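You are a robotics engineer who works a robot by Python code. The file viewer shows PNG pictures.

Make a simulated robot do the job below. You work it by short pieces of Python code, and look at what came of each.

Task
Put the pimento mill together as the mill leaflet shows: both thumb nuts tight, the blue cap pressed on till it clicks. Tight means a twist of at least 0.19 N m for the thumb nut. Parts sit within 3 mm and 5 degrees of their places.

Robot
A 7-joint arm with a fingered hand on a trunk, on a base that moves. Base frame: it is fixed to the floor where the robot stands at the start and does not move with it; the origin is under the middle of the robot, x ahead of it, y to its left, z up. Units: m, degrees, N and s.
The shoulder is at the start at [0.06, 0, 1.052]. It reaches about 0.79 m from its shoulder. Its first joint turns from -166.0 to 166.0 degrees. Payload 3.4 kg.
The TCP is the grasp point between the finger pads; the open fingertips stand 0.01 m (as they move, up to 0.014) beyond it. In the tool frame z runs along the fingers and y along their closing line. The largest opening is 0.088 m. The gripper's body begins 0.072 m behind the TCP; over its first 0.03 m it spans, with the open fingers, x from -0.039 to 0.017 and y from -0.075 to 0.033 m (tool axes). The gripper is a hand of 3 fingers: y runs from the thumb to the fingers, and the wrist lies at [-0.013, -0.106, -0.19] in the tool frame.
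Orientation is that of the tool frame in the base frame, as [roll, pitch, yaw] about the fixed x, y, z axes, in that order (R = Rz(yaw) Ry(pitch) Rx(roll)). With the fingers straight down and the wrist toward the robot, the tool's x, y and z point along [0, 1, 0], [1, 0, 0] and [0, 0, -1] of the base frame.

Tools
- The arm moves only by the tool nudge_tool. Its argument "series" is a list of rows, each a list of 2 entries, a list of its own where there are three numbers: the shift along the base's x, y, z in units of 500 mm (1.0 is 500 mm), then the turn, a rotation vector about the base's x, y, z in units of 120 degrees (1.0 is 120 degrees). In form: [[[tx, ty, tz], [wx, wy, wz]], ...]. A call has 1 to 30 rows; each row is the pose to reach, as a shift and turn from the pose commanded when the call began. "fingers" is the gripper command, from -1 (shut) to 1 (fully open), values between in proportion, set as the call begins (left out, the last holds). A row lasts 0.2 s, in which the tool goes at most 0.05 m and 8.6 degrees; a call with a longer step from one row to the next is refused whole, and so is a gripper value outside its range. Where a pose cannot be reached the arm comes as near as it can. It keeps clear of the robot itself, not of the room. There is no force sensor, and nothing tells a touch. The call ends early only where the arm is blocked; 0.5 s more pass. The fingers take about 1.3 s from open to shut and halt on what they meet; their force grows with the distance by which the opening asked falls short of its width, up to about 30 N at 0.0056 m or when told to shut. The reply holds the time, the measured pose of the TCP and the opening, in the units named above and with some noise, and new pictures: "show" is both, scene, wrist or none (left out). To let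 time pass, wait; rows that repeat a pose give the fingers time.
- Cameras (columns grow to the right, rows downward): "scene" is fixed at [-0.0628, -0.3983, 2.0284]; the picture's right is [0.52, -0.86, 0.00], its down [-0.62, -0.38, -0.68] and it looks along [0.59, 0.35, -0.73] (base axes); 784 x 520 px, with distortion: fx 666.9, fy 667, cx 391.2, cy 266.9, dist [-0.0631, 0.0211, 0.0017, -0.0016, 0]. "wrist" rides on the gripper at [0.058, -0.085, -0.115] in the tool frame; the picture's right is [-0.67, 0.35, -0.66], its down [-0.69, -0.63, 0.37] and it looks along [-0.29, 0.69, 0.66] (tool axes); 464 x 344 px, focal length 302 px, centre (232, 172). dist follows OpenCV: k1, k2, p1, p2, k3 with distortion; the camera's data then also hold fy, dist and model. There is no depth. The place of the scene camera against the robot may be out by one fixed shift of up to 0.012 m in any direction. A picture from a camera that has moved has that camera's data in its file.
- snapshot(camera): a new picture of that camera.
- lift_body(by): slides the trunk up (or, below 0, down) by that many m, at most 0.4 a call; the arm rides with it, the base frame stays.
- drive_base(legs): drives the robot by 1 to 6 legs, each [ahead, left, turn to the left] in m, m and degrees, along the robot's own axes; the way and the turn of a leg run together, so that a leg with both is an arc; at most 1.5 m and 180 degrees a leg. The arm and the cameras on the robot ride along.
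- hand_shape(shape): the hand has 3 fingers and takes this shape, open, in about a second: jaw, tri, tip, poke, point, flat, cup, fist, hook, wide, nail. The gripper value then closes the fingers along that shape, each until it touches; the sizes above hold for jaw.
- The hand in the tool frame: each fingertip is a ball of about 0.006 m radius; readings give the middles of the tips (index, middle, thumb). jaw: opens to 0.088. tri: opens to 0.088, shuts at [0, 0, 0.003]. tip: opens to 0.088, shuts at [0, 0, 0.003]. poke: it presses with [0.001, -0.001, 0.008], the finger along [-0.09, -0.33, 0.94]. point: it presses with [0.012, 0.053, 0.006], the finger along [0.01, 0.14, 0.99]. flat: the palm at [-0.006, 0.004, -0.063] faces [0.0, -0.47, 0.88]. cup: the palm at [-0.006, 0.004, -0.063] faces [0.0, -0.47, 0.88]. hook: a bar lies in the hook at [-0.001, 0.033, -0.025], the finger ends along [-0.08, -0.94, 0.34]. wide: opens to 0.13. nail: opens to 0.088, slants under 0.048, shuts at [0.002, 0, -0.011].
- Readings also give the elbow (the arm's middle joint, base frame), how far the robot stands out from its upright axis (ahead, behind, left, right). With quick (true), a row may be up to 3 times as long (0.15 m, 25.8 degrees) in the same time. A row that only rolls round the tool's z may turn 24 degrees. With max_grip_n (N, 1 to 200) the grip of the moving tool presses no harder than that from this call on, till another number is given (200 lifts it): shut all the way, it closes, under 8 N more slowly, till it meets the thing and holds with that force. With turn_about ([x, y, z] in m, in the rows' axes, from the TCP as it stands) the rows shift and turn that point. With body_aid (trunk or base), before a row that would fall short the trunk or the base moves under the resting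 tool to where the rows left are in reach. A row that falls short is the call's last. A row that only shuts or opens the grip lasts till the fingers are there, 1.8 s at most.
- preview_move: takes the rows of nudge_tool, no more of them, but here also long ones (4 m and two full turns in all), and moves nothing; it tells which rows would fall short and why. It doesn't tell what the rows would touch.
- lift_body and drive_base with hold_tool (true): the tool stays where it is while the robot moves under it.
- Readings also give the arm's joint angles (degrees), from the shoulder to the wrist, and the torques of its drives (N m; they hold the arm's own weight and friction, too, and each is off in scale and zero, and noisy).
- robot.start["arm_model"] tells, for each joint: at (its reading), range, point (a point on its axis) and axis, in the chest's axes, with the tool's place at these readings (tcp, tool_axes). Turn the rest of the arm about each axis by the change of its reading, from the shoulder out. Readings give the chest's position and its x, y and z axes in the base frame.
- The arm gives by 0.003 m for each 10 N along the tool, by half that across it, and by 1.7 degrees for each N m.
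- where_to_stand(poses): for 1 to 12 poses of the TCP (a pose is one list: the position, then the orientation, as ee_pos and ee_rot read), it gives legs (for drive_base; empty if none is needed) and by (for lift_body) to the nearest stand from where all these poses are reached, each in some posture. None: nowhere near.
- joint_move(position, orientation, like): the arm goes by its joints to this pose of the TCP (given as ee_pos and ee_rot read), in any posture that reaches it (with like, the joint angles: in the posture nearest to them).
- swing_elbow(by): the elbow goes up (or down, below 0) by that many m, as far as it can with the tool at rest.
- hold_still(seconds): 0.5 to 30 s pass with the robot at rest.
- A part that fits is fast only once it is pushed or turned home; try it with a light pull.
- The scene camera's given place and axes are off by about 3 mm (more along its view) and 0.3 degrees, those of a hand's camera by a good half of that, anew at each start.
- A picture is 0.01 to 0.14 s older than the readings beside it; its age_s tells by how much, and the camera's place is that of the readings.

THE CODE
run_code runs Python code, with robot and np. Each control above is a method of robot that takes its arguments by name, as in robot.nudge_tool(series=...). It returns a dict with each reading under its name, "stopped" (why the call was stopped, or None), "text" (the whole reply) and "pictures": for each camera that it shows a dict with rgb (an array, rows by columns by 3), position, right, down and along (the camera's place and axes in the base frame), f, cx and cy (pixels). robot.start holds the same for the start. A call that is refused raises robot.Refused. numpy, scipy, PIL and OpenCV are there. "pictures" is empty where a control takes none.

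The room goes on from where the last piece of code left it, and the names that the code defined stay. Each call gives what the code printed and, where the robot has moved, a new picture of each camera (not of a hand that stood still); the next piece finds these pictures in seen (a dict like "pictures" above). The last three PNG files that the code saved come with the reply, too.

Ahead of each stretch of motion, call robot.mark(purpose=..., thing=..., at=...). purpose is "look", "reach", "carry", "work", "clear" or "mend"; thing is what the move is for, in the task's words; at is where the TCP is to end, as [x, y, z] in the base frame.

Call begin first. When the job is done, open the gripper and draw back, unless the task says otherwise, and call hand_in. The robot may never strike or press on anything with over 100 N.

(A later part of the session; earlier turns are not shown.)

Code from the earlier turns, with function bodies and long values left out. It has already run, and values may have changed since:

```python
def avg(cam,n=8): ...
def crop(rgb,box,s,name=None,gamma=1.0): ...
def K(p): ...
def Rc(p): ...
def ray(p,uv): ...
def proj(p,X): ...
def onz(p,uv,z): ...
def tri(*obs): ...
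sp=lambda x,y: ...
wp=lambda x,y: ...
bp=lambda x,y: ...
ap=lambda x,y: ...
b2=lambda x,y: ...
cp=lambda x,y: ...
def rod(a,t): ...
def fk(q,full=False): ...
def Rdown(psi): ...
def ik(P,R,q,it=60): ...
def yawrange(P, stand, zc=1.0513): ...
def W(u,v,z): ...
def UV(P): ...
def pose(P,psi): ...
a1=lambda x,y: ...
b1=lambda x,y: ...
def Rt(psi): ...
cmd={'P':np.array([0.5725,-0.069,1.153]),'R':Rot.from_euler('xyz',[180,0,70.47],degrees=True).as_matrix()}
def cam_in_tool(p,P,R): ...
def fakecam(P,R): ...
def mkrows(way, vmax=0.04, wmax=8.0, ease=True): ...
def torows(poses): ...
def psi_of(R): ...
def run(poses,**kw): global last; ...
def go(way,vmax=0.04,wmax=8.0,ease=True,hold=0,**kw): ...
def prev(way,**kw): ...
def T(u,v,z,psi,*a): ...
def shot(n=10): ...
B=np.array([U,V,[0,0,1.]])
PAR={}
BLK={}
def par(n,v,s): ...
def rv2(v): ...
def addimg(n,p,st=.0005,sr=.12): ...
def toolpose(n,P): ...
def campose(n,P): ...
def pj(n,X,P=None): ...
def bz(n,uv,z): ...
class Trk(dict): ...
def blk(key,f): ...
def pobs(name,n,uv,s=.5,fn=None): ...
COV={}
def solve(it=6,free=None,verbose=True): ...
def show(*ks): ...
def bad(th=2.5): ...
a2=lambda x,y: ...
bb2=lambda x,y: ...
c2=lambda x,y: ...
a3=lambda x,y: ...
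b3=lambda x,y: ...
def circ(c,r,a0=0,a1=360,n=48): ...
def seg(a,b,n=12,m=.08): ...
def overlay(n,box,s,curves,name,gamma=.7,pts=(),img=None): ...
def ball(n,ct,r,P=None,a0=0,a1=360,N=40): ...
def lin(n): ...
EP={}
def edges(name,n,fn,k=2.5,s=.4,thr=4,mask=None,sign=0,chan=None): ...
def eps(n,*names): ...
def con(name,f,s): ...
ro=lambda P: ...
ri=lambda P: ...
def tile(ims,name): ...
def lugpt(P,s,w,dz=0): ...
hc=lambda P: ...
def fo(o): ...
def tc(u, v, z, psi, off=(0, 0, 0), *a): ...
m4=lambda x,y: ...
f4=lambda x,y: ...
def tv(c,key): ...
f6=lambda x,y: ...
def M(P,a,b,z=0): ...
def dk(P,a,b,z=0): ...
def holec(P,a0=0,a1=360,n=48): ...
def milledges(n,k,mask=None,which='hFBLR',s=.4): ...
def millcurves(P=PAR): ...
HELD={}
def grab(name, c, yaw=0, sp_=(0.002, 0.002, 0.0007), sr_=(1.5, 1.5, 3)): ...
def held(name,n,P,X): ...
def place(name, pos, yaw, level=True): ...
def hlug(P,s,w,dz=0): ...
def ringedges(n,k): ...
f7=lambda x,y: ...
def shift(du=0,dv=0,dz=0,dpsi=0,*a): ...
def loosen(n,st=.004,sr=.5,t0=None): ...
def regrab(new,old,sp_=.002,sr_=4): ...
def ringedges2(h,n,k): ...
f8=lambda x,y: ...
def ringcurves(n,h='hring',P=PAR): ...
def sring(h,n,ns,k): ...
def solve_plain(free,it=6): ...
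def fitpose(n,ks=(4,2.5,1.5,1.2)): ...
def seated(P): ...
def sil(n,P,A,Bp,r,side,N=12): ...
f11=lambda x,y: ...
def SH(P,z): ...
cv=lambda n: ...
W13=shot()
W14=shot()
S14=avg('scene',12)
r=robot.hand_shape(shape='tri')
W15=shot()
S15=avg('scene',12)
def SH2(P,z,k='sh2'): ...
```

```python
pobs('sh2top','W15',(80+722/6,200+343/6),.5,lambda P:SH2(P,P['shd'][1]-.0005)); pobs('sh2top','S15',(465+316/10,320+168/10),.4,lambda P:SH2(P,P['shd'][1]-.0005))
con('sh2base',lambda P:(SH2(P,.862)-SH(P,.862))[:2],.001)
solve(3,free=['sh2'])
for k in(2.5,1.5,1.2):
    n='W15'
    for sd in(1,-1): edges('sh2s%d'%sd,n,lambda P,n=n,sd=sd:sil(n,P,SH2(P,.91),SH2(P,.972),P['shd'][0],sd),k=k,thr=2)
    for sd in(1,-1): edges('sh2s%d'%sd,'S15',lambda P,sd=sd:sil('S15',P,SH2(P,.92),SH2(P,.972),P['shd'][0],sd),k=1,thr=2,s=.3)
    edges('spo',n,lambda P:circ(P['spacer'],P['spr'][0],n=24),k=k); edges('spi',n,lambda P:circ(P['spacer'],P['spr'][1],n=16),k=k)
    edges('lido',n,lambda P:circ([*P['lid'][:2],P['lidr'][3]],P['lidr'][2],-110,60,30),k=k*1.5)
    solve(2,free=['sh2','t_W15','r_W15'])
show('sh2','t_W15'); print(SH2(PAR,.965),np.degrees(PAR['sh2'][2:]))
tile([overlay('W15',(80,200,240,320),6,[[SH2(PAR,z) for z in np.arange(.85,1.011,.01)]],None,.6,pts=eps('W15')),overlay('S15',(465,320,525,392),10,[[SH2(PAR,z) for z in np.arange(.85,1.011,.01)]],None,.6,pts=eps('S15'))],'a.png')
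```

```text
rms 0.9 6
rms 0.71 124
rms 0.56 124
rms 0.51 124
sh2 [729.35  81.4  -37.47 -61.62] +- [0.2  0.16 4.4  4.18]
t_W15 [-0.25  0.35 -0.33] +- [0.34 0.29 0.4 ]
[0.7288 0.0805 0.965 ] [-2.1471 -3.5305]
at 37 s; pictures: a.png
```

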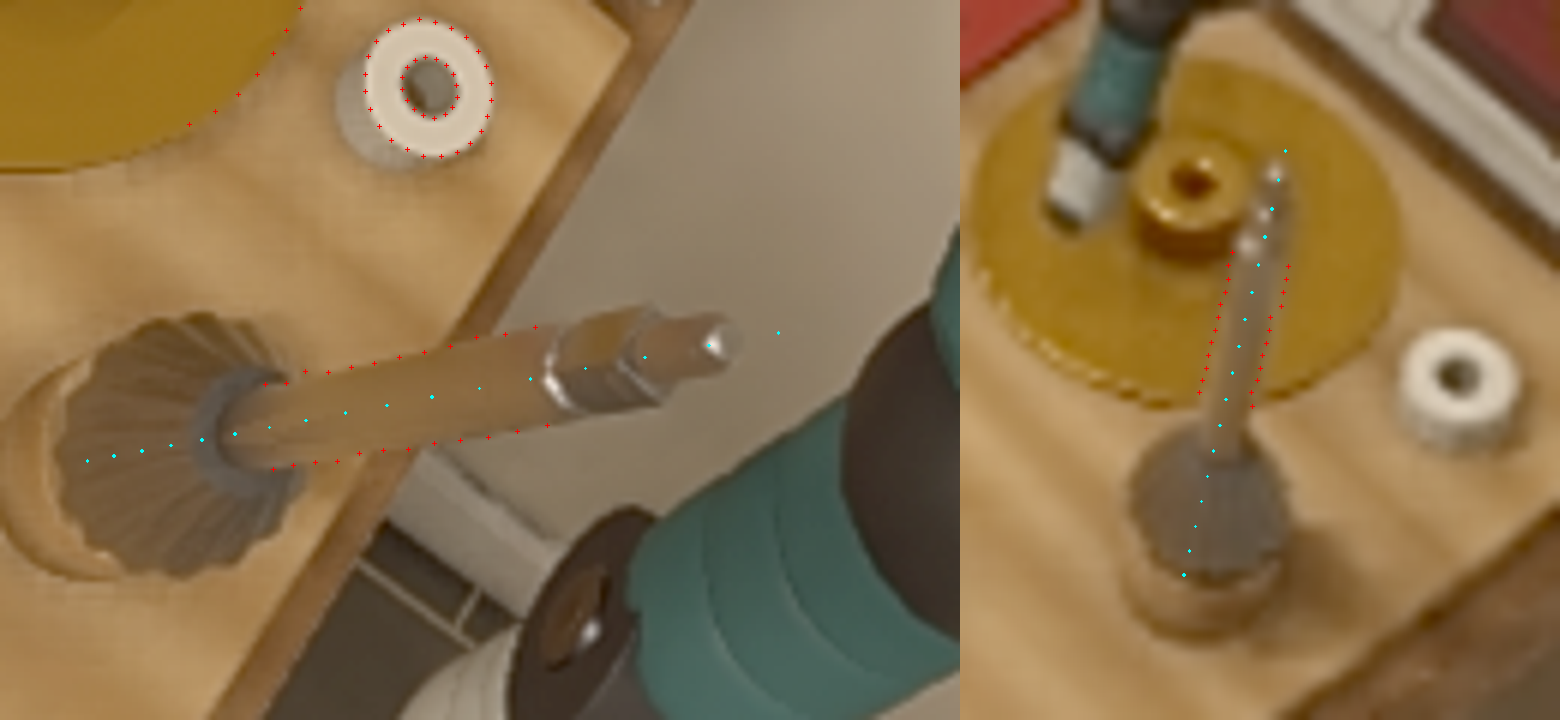

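```python
def tilt_to(ax):
    ax=np.array(ax,float); ax/=np.linalg.norm(ax); v=np.cross([0,0,1],ax); return rv2(B.T@(v/np.linalg.norm(v)*np.arcsin(np.linalg.norm(v)))) if np.linalg.norm(v)>1e-9 else np.eye(3)
ax=np.r_[PAR['sh2'][2:],1]; Rg=tilt_to(ax)@Rt(0)
def onaxis(z): return (B.T@SH2(PAR,z)-Rg@np.array([0,.001,0]),Rg)
r=go([onaxis(1.008)+(.014,),onaxis(.967)+(.014,)],fingers=fo(.022),max_grip_n=12)
print(r['fingertips'])
W16=shot(4); addimg('W16',W16)
overlay('W16',(110,170,290,320),7,[np.vstack([sil('W16',PAR,SH2(PAR,.9),SH2(PAR,1.003),PAR['shd'][0],sd,30) for sd in(1,-1)])]+[ball('W16',t,.0057) for t in r['fingertips']],'a.png',.6)
```

```text
t 41.2 cmd [0.7277 0.0803 0.967 ] psi -0.1 err mm [-0.4  0.3 -0.4] deg [-0.02 -0.15  0.02] open 0.0211 
   q [81.2, 45.7, 50.0, 77.8, -3.5, 42.6, -46.3] tau [0.17, -10.95, 3.78, -3.9, 0.29, -0.3, 0.04] chest z 1.0518
[[0.0067, 0.0131, 0.0024], [-0.0066, 0.0128, 0.0013], [0.0008, -0.0099, 0.0005]]
at 41 s; pictures: scene, wrist, a.png
```

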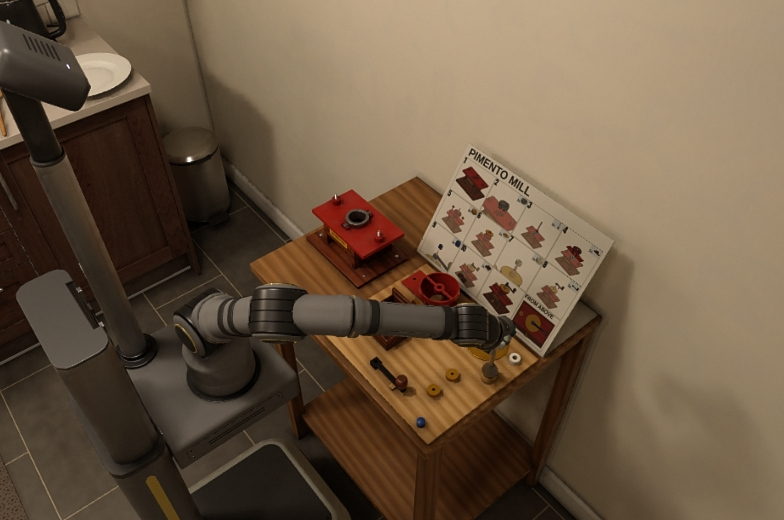

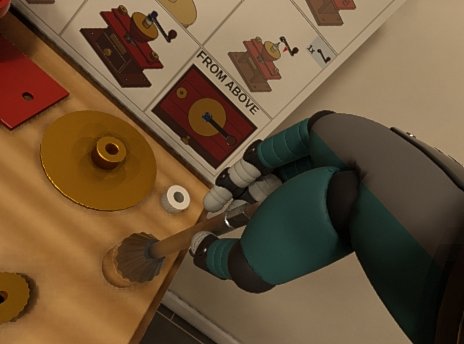

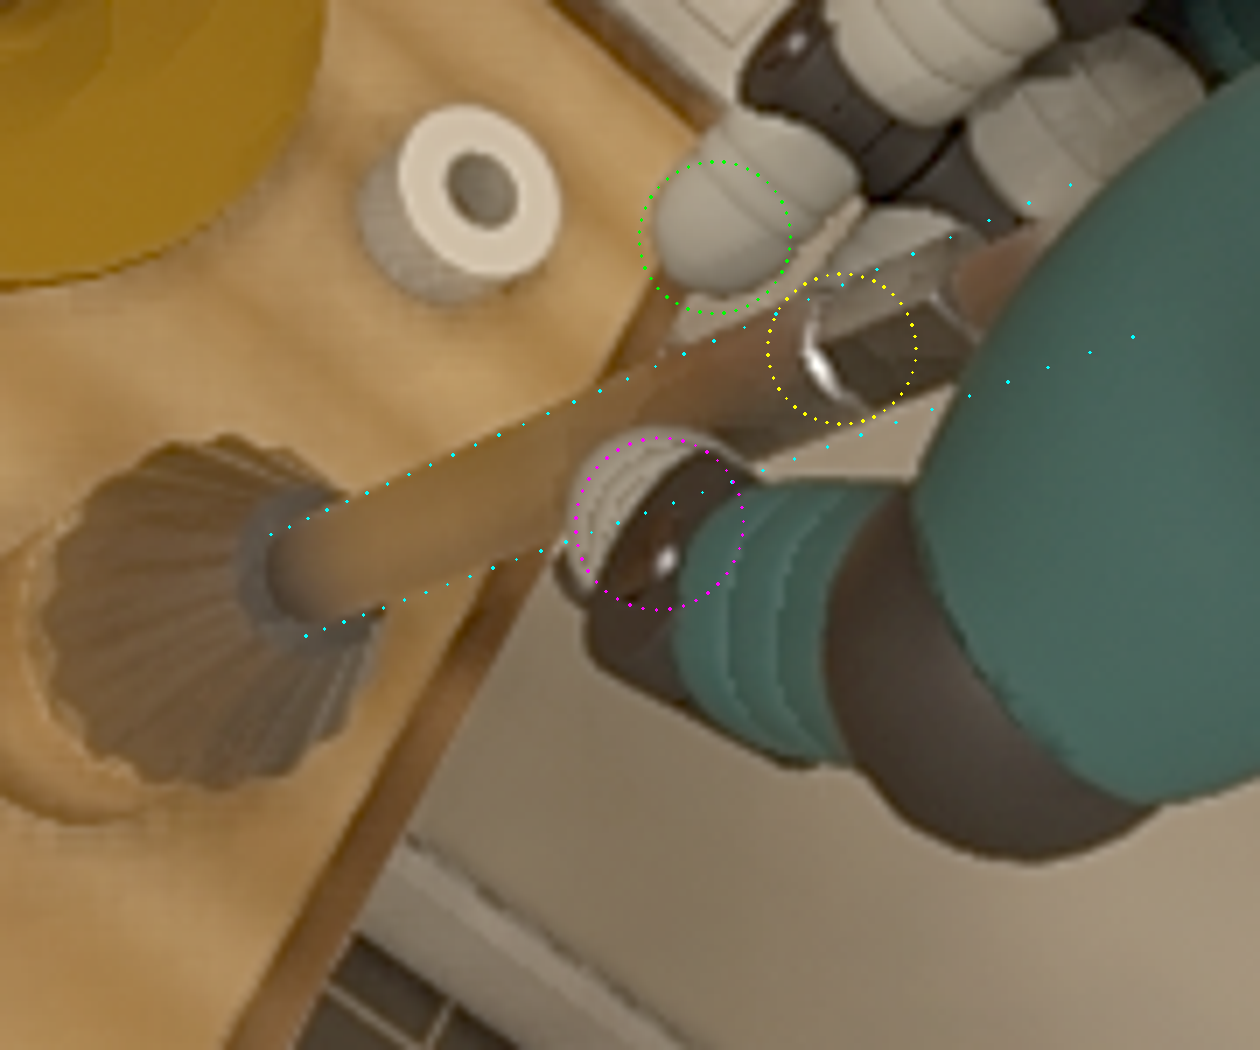

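```python
r=go([shift()],fingers=fo(.010),max_grip_n=12)
print(r['fingertips'])
W17=shot(4); addimg('W17',W17)
overlay('W17',(110,170,290,320),7,[np.vstack([sil('W17',PAR,SH2(PAR,.9),SH2(PAR,1.003),PAR['shd'][0],sd,30) for sd in(1,-1)])]+[ball('W17',t,.0057) for t in r['fingertips']],'a.png',.6)
```

```text
t 42.4 cmd [0.7277 0.0803 0.967 ] psi -0.1 err mm [-0.4  0.5 -0.5] deg [-0.12 -0.15  0.12] open 0.0106 
   q [81.2, 45.7, 50.0, 77.8, -3.5, 42.6, -46.3] tau [0.22, -11.61, 3.88, -4.1, 0.29, -0.22, 0.1] chest z 1.0518
[[0.0073, 0.0098, 0.0018], [-0.0074, 0.0079, 0.0021], [0.0012, -0.0065, 0.0012]]
at 42 s; pictures: scene, wrist, a.png
```

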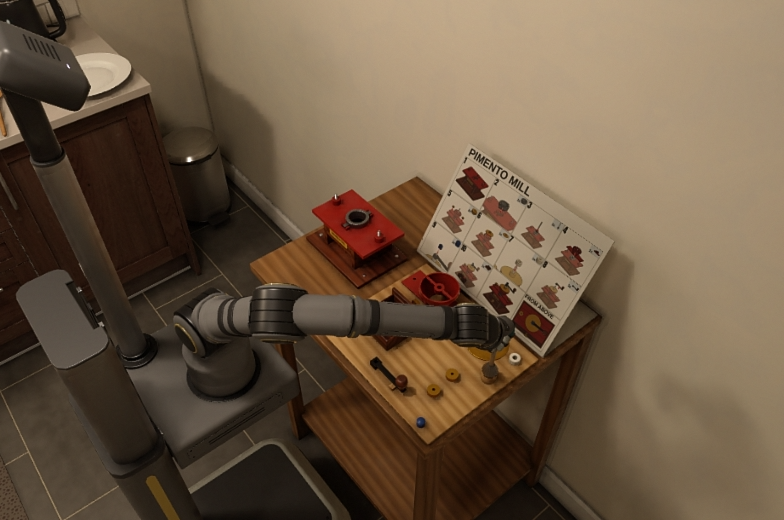

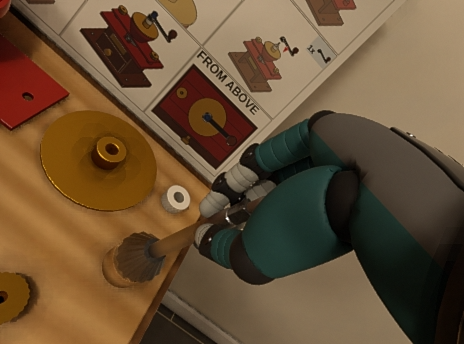

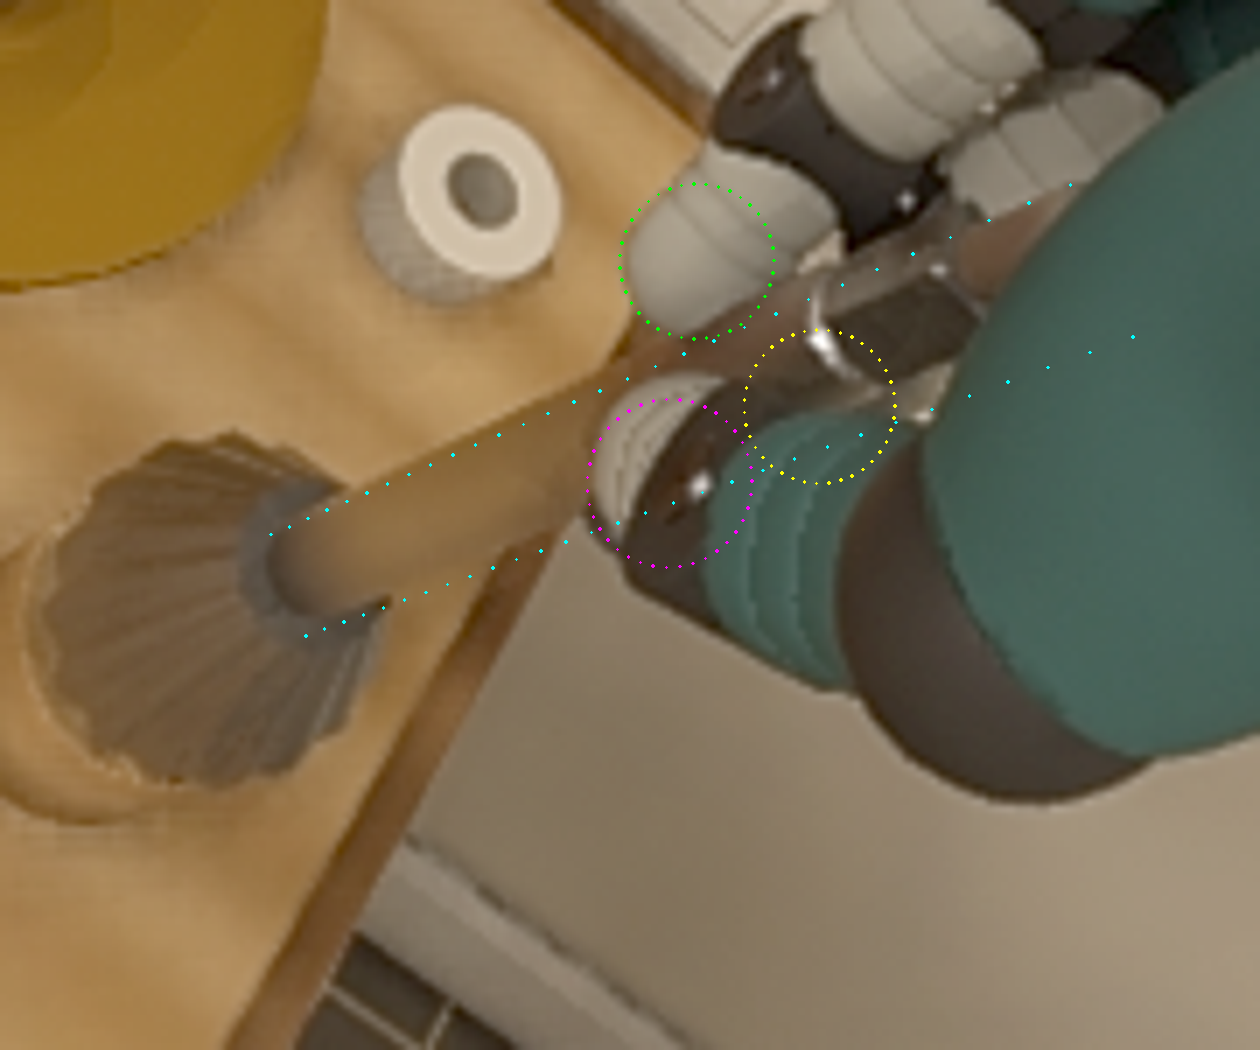

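```python
r=go([shift()],fingers=fo(.0065),max_grip_n=12)
print(r['fingertips'])
W17=shot(4); addimg('W17',W17)
overlay('W17',(110,170,290,320),7,[np.vstack([sil('W17',PAR,SH2(PAR,.9),SH2(PAR,1.003),PAR['shd'][0],sd,30) for sd in(1,-1)])]+[ball('W17',t,.0057) for t in r['fingertips']],'a.png',.6)
```

```text
t 43.0 cmd [0.7277 0.0803 0.967 ] psi -0.1 err mm [-0.3  0.4 -0.3] deg [-0.22 -0.25  0.22] open 0.0087 
   q [81.2, 45.7, 50.0, 77.8, -3.5, 42.6, -46.3] tau [0.06, -10.99, 3.87, -3.64, 0.26, -0.29, 0.03] chest z 1.0518
[[0.0075, 0.0093, 0.0026], [-0.0079, 0.0073, 0.0022], [0.001, -0.0048, 0.0014]]
at 43 s; pictures: scene, wrist, a.png
```

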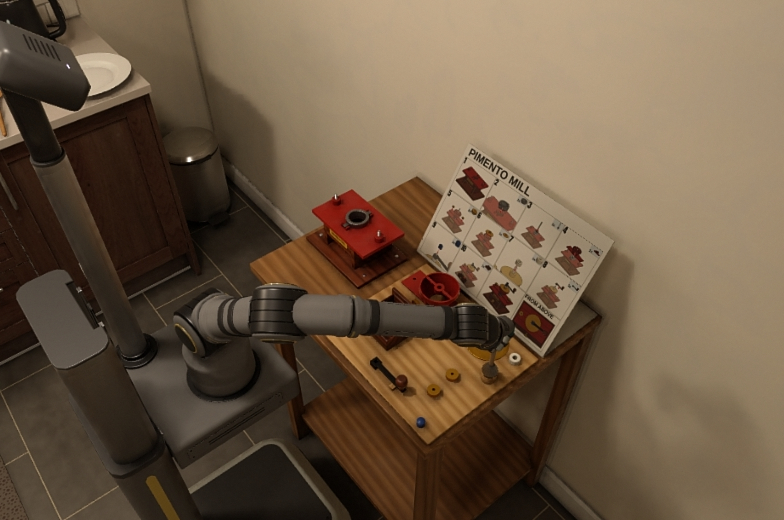

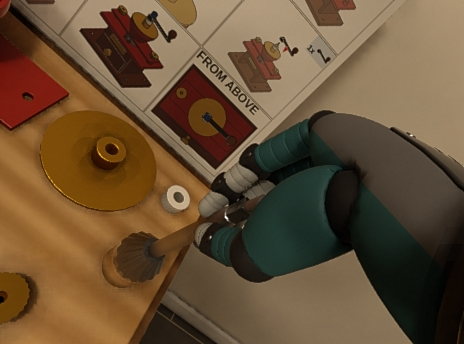

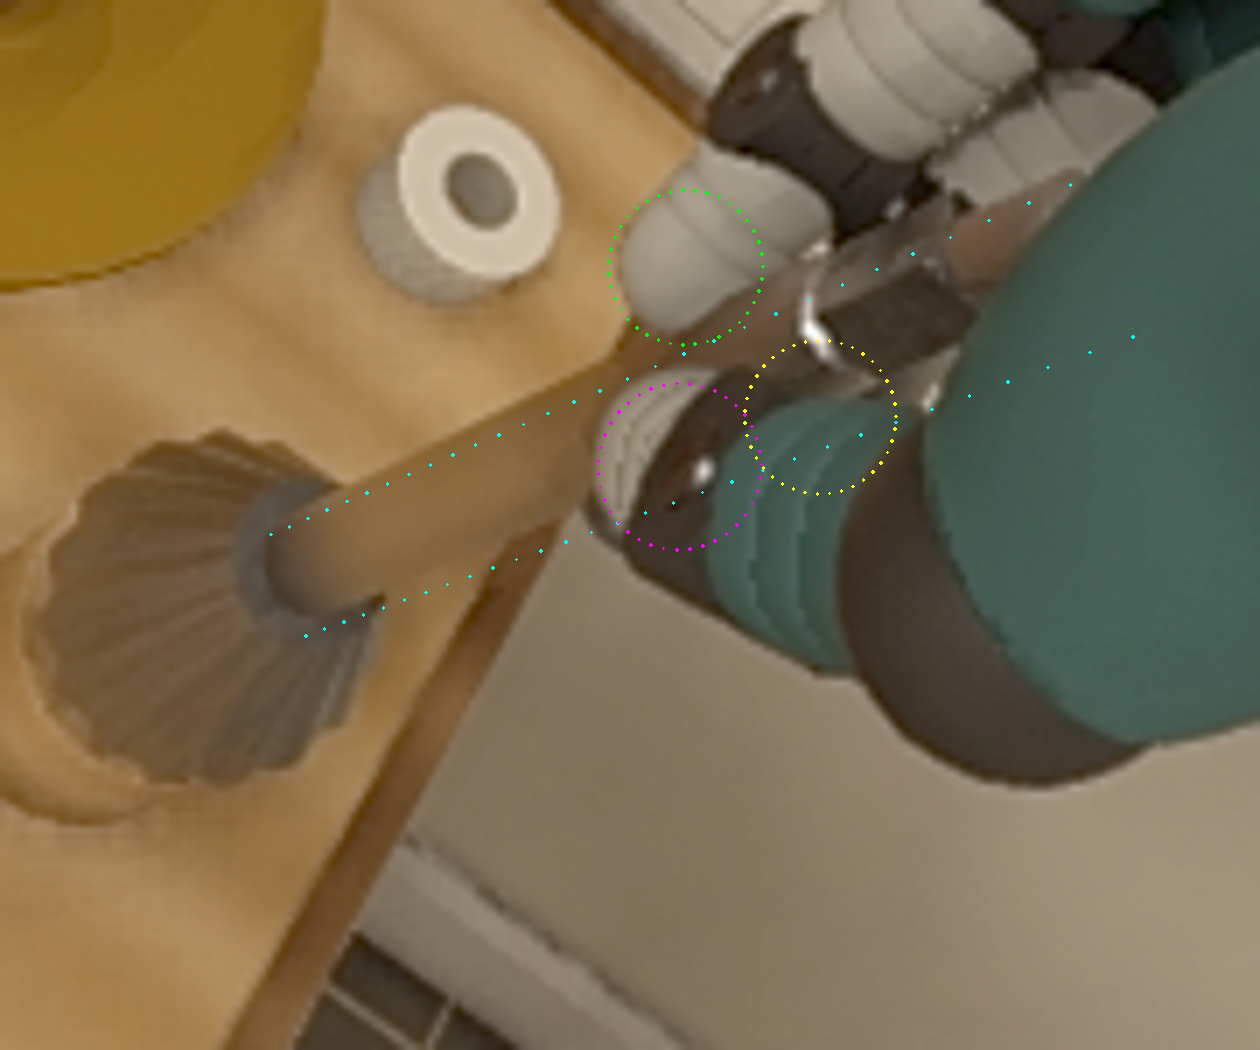

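```python
robot.mark(purpose='carry',thing='shaft with the grinding cone',at=W(.756,.57,1.02).tolist())
r=go([T(.730,.0852,.969,0,.004),T(.730,.0852,.98,0,.006),T(.730,.0852,1.003,0,.012)],ease=False)
print(r['fingertips'])
W18=shot(6); addimg('W18',W18); S18=avg('scene',8); addimg('S18',S18)
tile([crop(W17['rgb'],(80,180,260,320),4.5,None,.6),crop(W18['rgb'],(80,180,260,320),4.5,None,.6)],'a.png')
crop(S18['rgb'],(455,295,535,395),10,'b.png',.6)
```

```text
t 44.8 cmd [0.73   0.0852 1.003 ] psi 0.0 err mm [-0.5  0.9  0.6] deg [-0.1 -0.   0.2] open 0.0069 
   q [78.2, 40.2, 48.4, 75.9, -4.9, 46.3, -42.7] tau [0.19, -11.05, 3.59, -5.01, 0.33, -0.46, 0.06] chest z 1.0517
[[0.0074, 0.0083, 0.0028], [-0.0083, 0.0084, 0.0031], [-0.0001, -0.0067, 0.0023]]
at 45 s; pictures: scene, wrist, a.png, b.png
```

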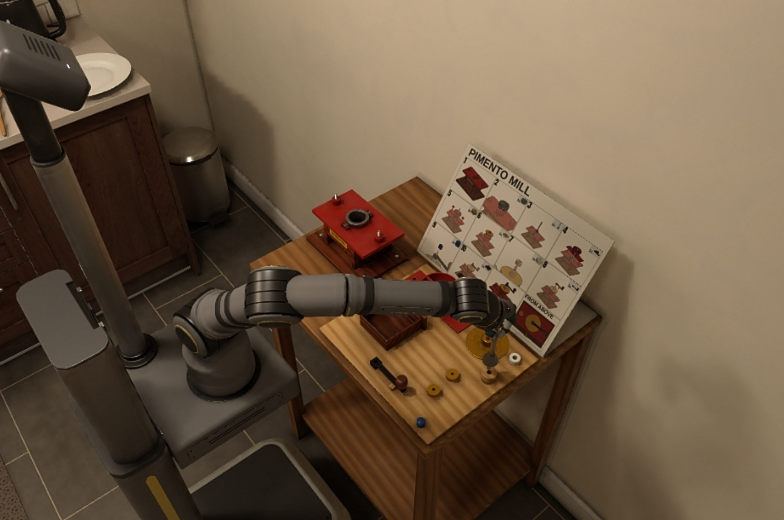

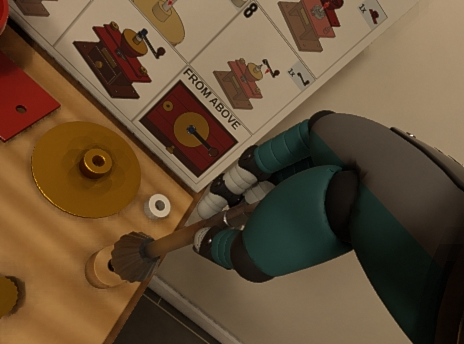

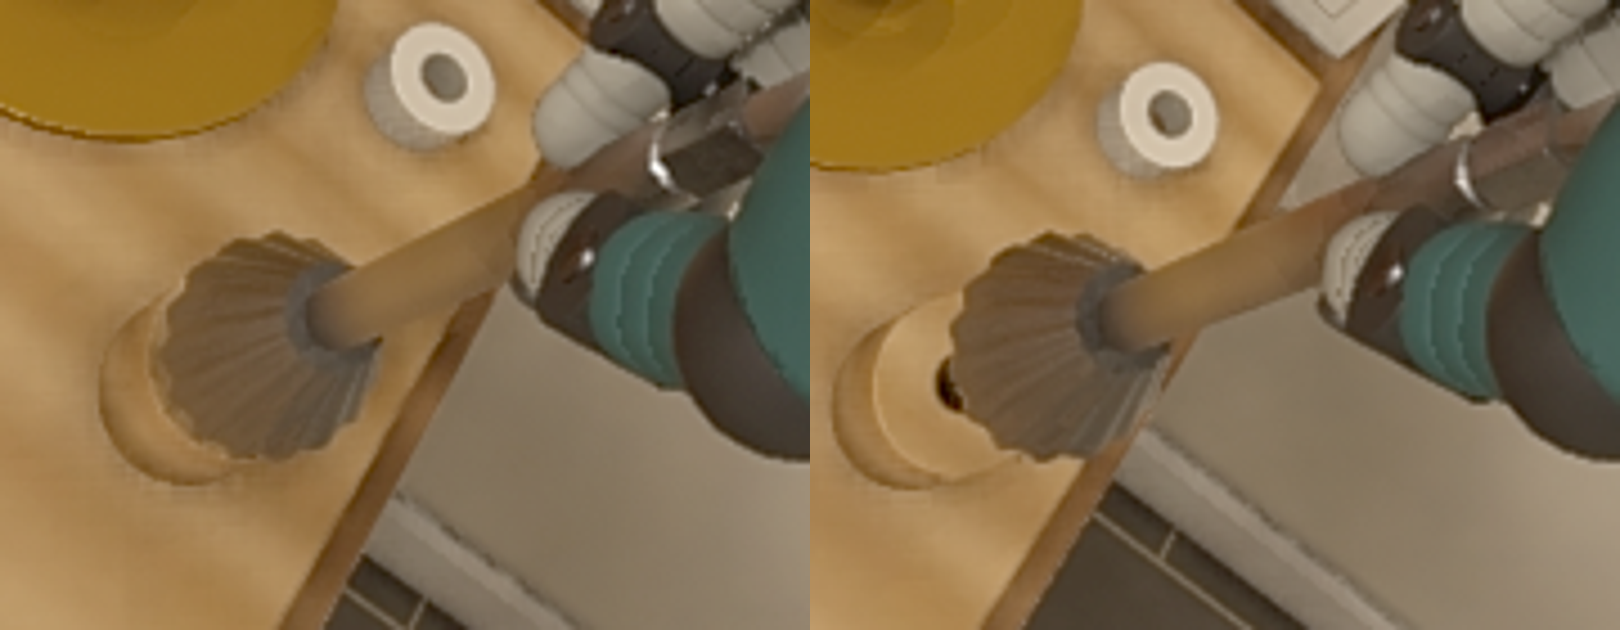

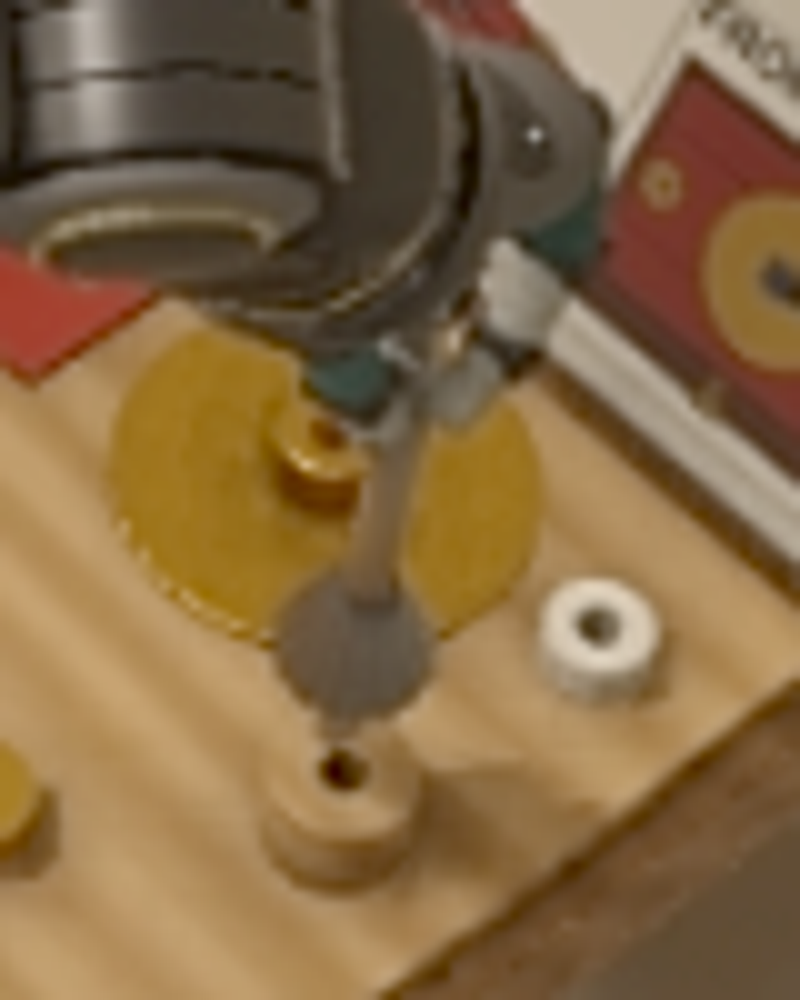

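```python
# bearing cup in W6, cone in holder from W11/W12
ax_=[M(PAR,0,0,-z) for z in np.arange(0,.05,.005)]
par('cup',[.02,.011,.005],[.01,.004,.003])
cupc=lambda P,i:circ(M(P,0,0,-P['cup'][0]),P['cup'][i],n=32)
im1=overlay('W6',(70,115,140,185),10,[ax_,cupc(PAR,1),cupc(PAR,2)],None,.35)
par('cone',[.872,.018,.899,.0085],[.01,.003,.01,.003])
for k in(3,2,1.5):
    for n in('W11','W12'):
        edges('coneb',n,lambda P:circ(SH(P,P['cone'][0]),P['cone'][1],60,240,40),k=k,s=.8)
        edges('conet',n,lambda P:circ(SH(P,P['cone'][2]),P['cone'][3],70,220,16),k=min(k,2),thr=2)
    solve(2,free=['cone'])
show('cone')
im2=overlay('W12',(90,220,180,300),8,[circ(SH(PAR,PAR['cone'][0]),PAR['cone'][1]),circ(SH(PAR,PAR['cone'][2]),PAR['cone'][3],n=20)],None,.6)
tile([im1,im2],'a.png')
# in hand: local frame origin on the axis at holder height .967
HELD['hs']=(B@cmd['R']).T; par('hs_t',[0,.003,.001],[.002,.002,.002]); par('hs_r',[0,0,0],np.radians([3,3,.01]))
def HS(h,n,P,z): return held(h,n,P,[[0,0,z-.967]])[0]
def shaftedges(h,n,ns,k,smask=None):
    for sd in(1,-1): edges('hss%d'%sd,n,lambda P,sd=sd:sil(n,P,HS(h,n,P,.905),HS(h,n,P,.945),P['shd'][0],sd),k=k,thr=2)
    edges('hcb',n,lambda P:held(h,n,P,circ([0,0,P['cone'][0]-.967],P['cone'][1],60,240,40)),k=k,s=.7)
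    edges('hct',n,lambda P:held(h,n,P,circ([0,0,P['cone'][2]-.967],P['cone'][3],70,220,16)),k=min(k,2),thr=2)
    if ns:
        for sd in(1,-1): edges('hss%d'%sd,ns,lambda P,sd=sd:sil(ns,P,HS(h,n,P,.91),HS(h,n,P,.945),P['shd'][0]+.0003,sd,8),k=1,thr=2,s=.25,mask=smask)
        edges('hcb',ns,lambda P:held(h,n,P,circ([0,0,P['cone'][0]-.967],P['cone'][1],120,330,24)),k=1,s=.25,thr=2,mask=smask)
def shaftcurves(h,n,m=None):
    m=m or n; P=PAR
    return [np.vstack([sil(m,P,HS(h,n,P,.9),HS(h,n,P,.979),P['shd'][0],sd,20) for sd in(1,-1)]),held(h,n,P,circ([0,0,P['cone'][0]-.967],P['cone'][1],n=30)),held(h,n,P,circ([0,0,P['cone'][2]-.967],P['cone'][3],n=16)),[HS(h,n,P,z) for z in(.851,.856,.861,1.0023)]]
for k in(4,2.5,1.5): shaftedges('hs','W18','S18',k); solve(2,free=['hs_t','hs_r'])
show('hs_t'); print(np.degrees(PAR['hs_r']),np.degrees(COV['hs_r']), HS('hs','W18',PAR,.851),HS('hs','W18',PAR,.967))
tile([overlay('W18',(90,190,260,310),6,shaftcurves('hs','W18'),None,.6,pts=eps('W18')),overlay('S18',(470,325,515,385),12,shaftcurves('hs','W18','S18'),None,.6,pts=eps('S18'))],'b.png')
```

```text
rms 1.12 103
rms 0.91 94
rms 0.64 98
cone [864.09  16.41 901.92   7.71] +- [1.03 0.24 0.56 0.2 ]
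rms 1.29 105
rms 1.04 109
rms 0.9 106
hs_t [ 1.85  1.01 -2.56] +- [0.16 0.21 0.31]
[-1.4003 -0.6775 -0.    ] [0.198  0.1518 0.01  ] [0.7338 0.0857 0.8896] [0.731  0.087  1.0056]
at 45 s; pictures: a.png, b.png
```

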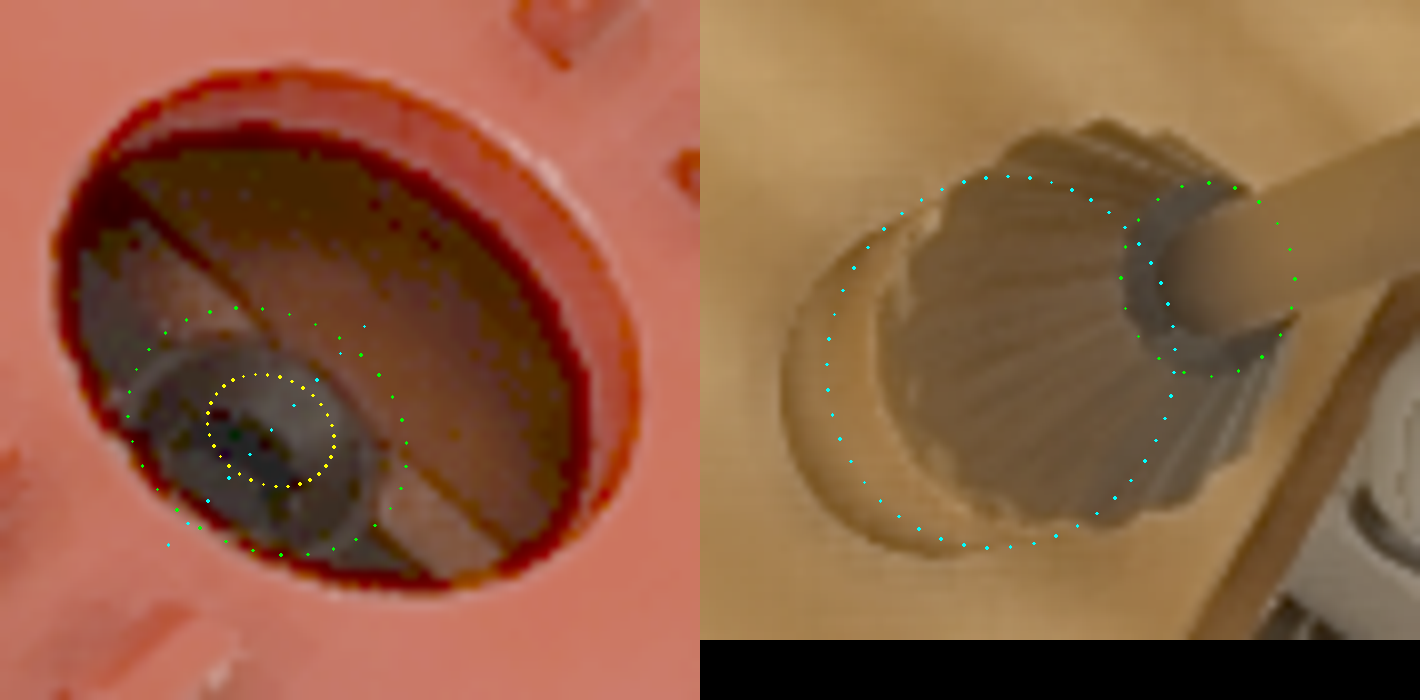

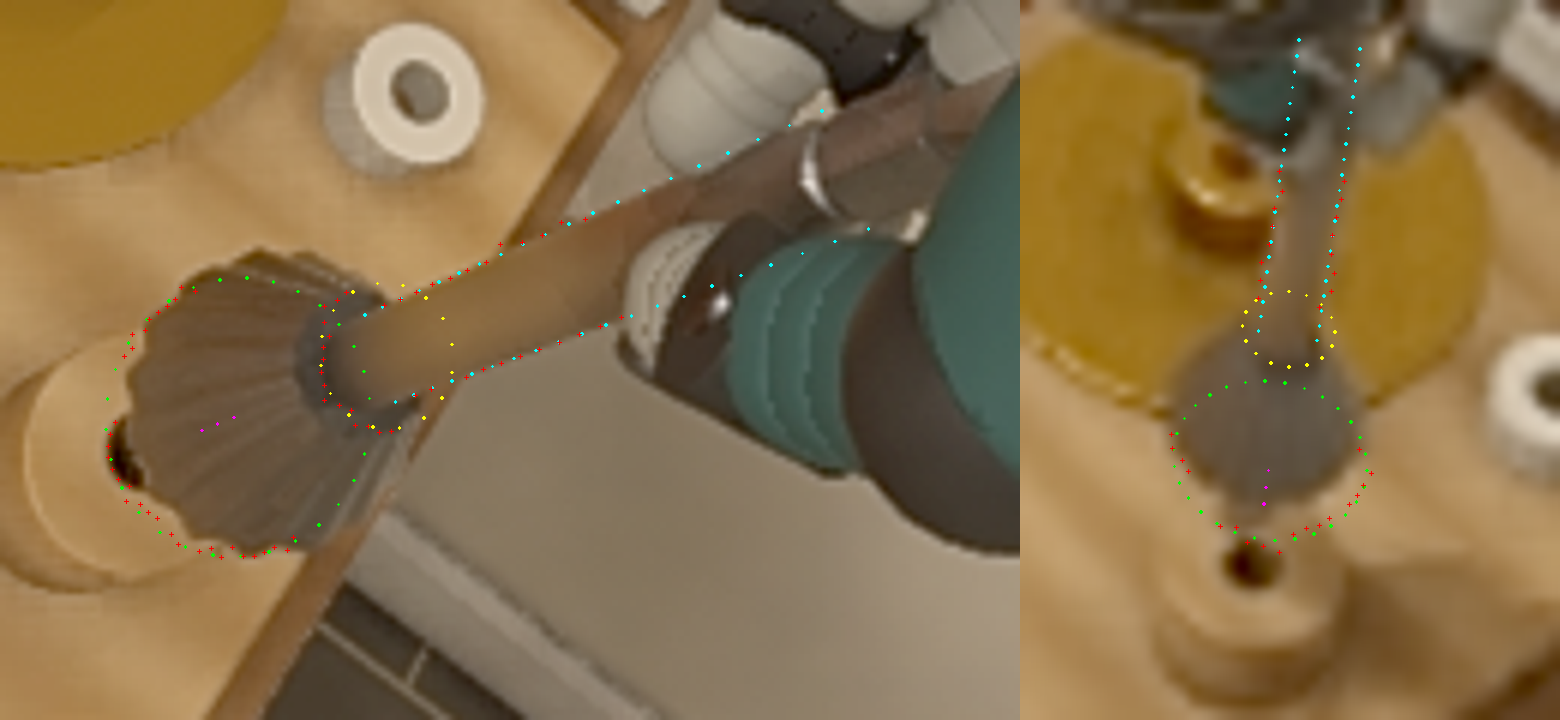

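```python
def cpts(name,n,fn,uvs,s=.6):
    # picked points on a closed curve: distance to the nearest curve point
    uvs=np.array(uvs,float)
    def f(P):
        c=pj(n,fn(P),P); out=[]
        for q in uvs:
            i=np.argmin(((c-q)**2).sum(1)); t=c[(i+1)%len(c)]-c[i-1]; t/=np.linalg.norm(t); out.append((q-c[i])@[t[1],-t[0]])
        return np.array(out)/s
    blk((name,n),f)
for key in list(BLK):
    if key[0] in('coneb','conet'): BLK.pop(key)
PAR['cone'][:]=[.876,.0175,.899,.008]
f12=lambda x,y:(70+x/6,150+y/6)
cpts('coneb','W12',lambda P:circ(SH(P,P['cone'][0]),P['cone'][1],n=240),[f12(*q) for q in[(420,512),(345,537),(300,572),(274,622),(270,680),(290,740),(325,785),(375,811),(430,813),(485,796)]])
cpts('coneb','W11',lambda P:circ(SH(P,P['cone'][0]),P['cone'][1],n=240),[f11(*q) for q in[(425,587),(365,597),(320,632),(293,680),(281,742),(298,795),(330,840),(380,858),(435,858),(490,830)]])
cpts('conet','W12',lambda P:circ(SH(P,P['cone'][2]),P['cone'][3],n=240),[f12(*q) for q in[(500,552),(455,570),(438,615),(452,670),(500,697)]])
solve(4,free=['cone']); show('cone')
PAR['hs_t'][:]=[0,.003,.001]; PAR['hs_r'][:]=0
for k in(3,2,1.5): shaftedges('hs','W18','S18',k); solve(2,free=['hs_t','hs_r'])
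show('hs_t'); print(np.degrees(PAR['hs_r']),np.degrees(COV['hs_r']), HS('hs','W18',PAR,.851),HS('hs','W18',PAR,.967))
tile([overlay('W18',(90,190,260,310),6,shaftcurves('hs','W18'),None,.6,pts=eps('W18')),overlay('S18',(470,325,515,385),12,shaftcurves('hs','W18','S18'),None,.6,pts=eps('S18'))],'b.png')
```

```text
rms 1.39 92
cone [868.47  16.83 903.13   8.22] +- [0.5  0.12 0.49 0.17]
rms 1.14 109
rms 0.93 111
rms 0.86 113
hs_t [ 1.7   1.46 -1.61] +- [0.16 0.22 0.3 ]
[-1.0487 -0.6023 -0.    ] [0.2114 0.1597 0.01  ] [0.7336 0.0857 0.8886] [0.7315 0.0869 1.0046]
at 45 s; pictures: b.png
```

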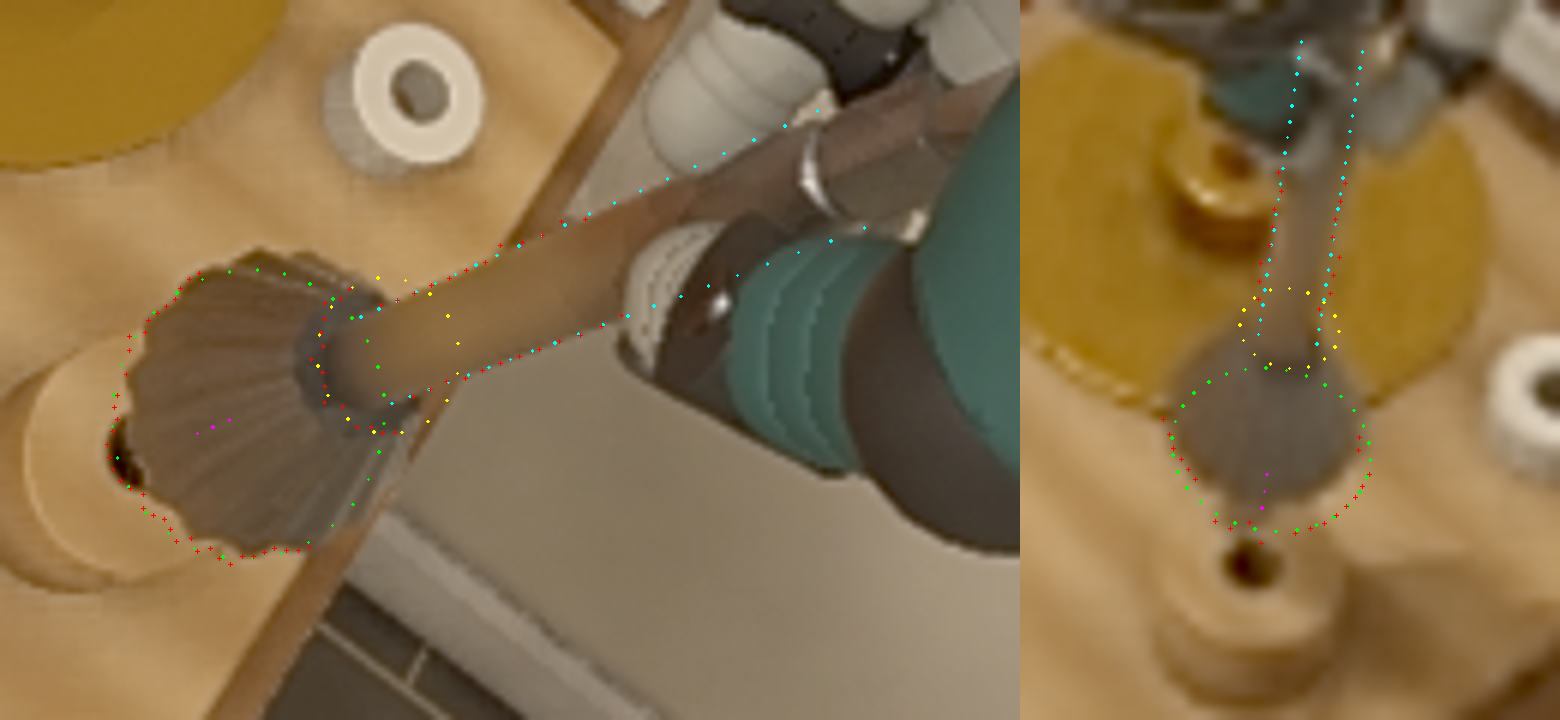

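```python
def drop(*ns):
    for key in list(BLK):
        if key[1] in ns: BLK.pop(key); EP.pop(key,None)
drop('W18','S18'); PAR['cone'][:]=[.876,.0175,.899,.008]
solve(5,free=['cone']); show('cone')
PAR['hs_t'][:]=[0,.003,.001]; PAR['hs_r'][:]=0
for k in(3,2,1.5): shaftedges('hs','W18','S18',k); solve(2,free=['hs_t','hs_r'])
show('hs_t'); print(np.degrees(PAR['hs_r']),np.degrees(COV['hs_r']), HS('hs','W18',PAR,.851),HS('hs','W18',PAR,.967))
tile([overlay('W18',(90,190,260,310),6,shaftcurves('hs','W18'),None,.6,pts=eps('W18')),overlay('S18',(470,325,515,385),12,shaftcurves('hs','W18','S18'),None,.6,pts=eps('S18'))],'b.png')
```

```text
rms 0.68 25
cone [881.92  17.02 903.15   8.  ] +- [0.48 0.13 0.72 0.25]
rms 1.21 98
rms 1.06 109
rms 0.94 112
hs_t [-0.5   4.55 -0.46] +- [0.19 0.28 0.31]
[2.218  1.6322 0.    ] [0.282  0.1975 0.01  ] [0.7301 0.088  0.8876] [0.7346 0.0847 1.0035]
at 45 s; pictures: b.png
```

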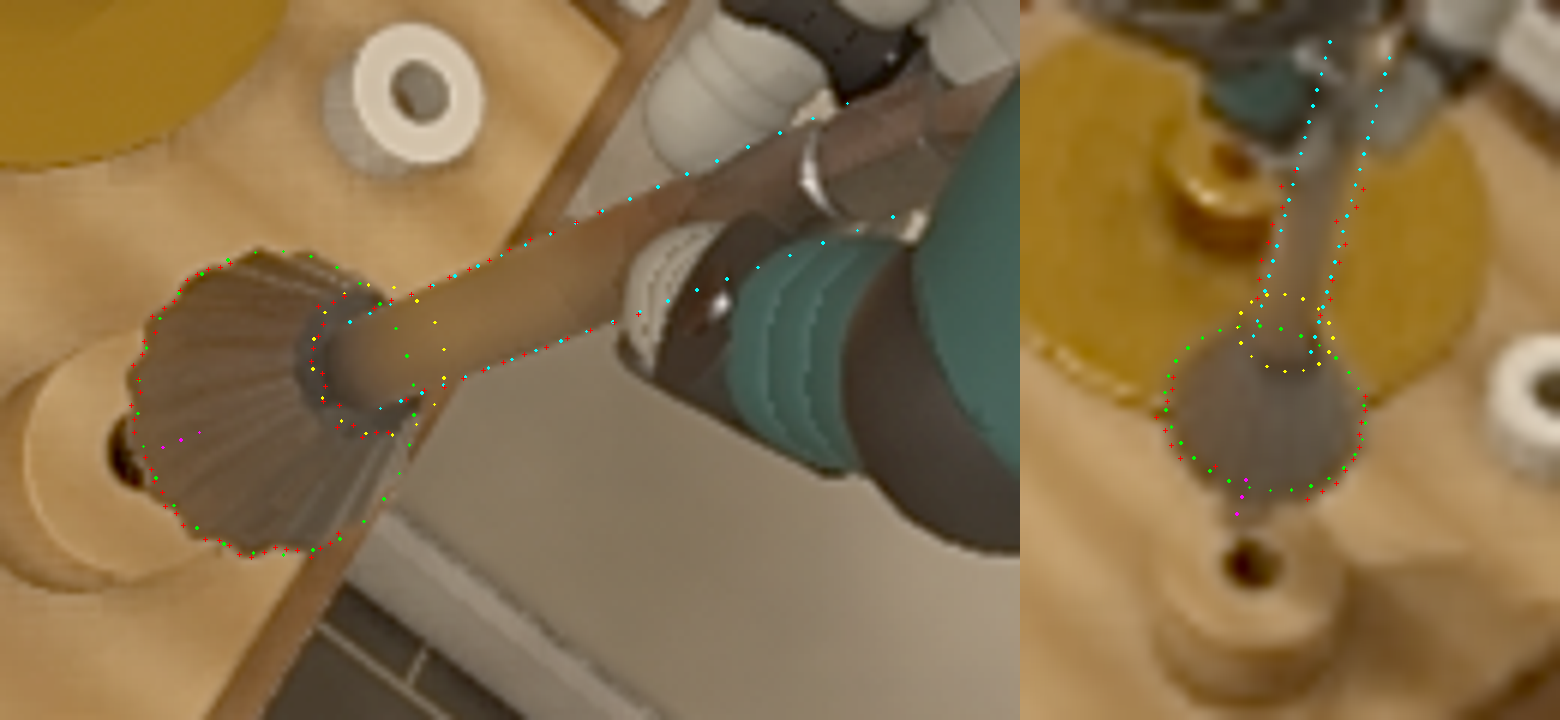

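```python
g=lambda x,y:(90+x/6,190+y/6)
cpts('hct2','W18',lambda P:held('hs','W18',P,circ([0,0,P['cone'][2]-.967],P['cone'][3],n=200)),[g(*q) for q in[(348,293),(312,315),(296,360),(305,405),(345,433),(385,436)]],.4)
BLK.pop(('hct','W18')); solve(3,free=['hs_t','hs_r'])
for k in(2,1.5): shaftedges('hs','W18','S18',k); solve(2,free=['hs_t','hs_r'])
show('hs_t'); print(np.degrees(PAR['hs_r']),np.degrees(COV['hs_r']), HS('hs','W18',PAR,.851),HS('hs','W18',PAR,.967))
tile([overlay('W18',(90,190,260,310),6,shaftcurves('hs','W18'),None,.6),overlay('S18',(470,325,515,385),12,shaftcurves('hs','W18','S18'),None,.6)],'b.png')
ph=place('hs',M(PAR,0,0,.0135+.012+.116),0); print(UV(ph[0]),psi_of(ph[1]),B@ph[1][:,2])
prev([T(.73,.10,1.05,0),T(.735,.25,1.10,0),T(.75,.5,1.11,0),ph])
```

```text
rms 0.84 102
rms 0.66 126
rms 0.7 126
hs_t [1.07 2.46 2.26] +- [0.18 0.26 0.28]
[0.6723 0.5008 0.    ] [0.2693 0.1901 0.01  ] [0.7311 0.0873 0.8848] [0.7325 0.0863 1.0007]
[0.7576 0.5691 1.0798] 0.0029490009778783133 [ 0.0117 -0.0087 -0.9999]
every row is in reach
fingertips at the last pose, as now bent (base frame): [[0.915, 0.287, 1.077], [0.91, 0.273, 1.077], [0.898, 0.286, 1.078]]
at 45 s; pictures: scene, wrist, b.png
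```

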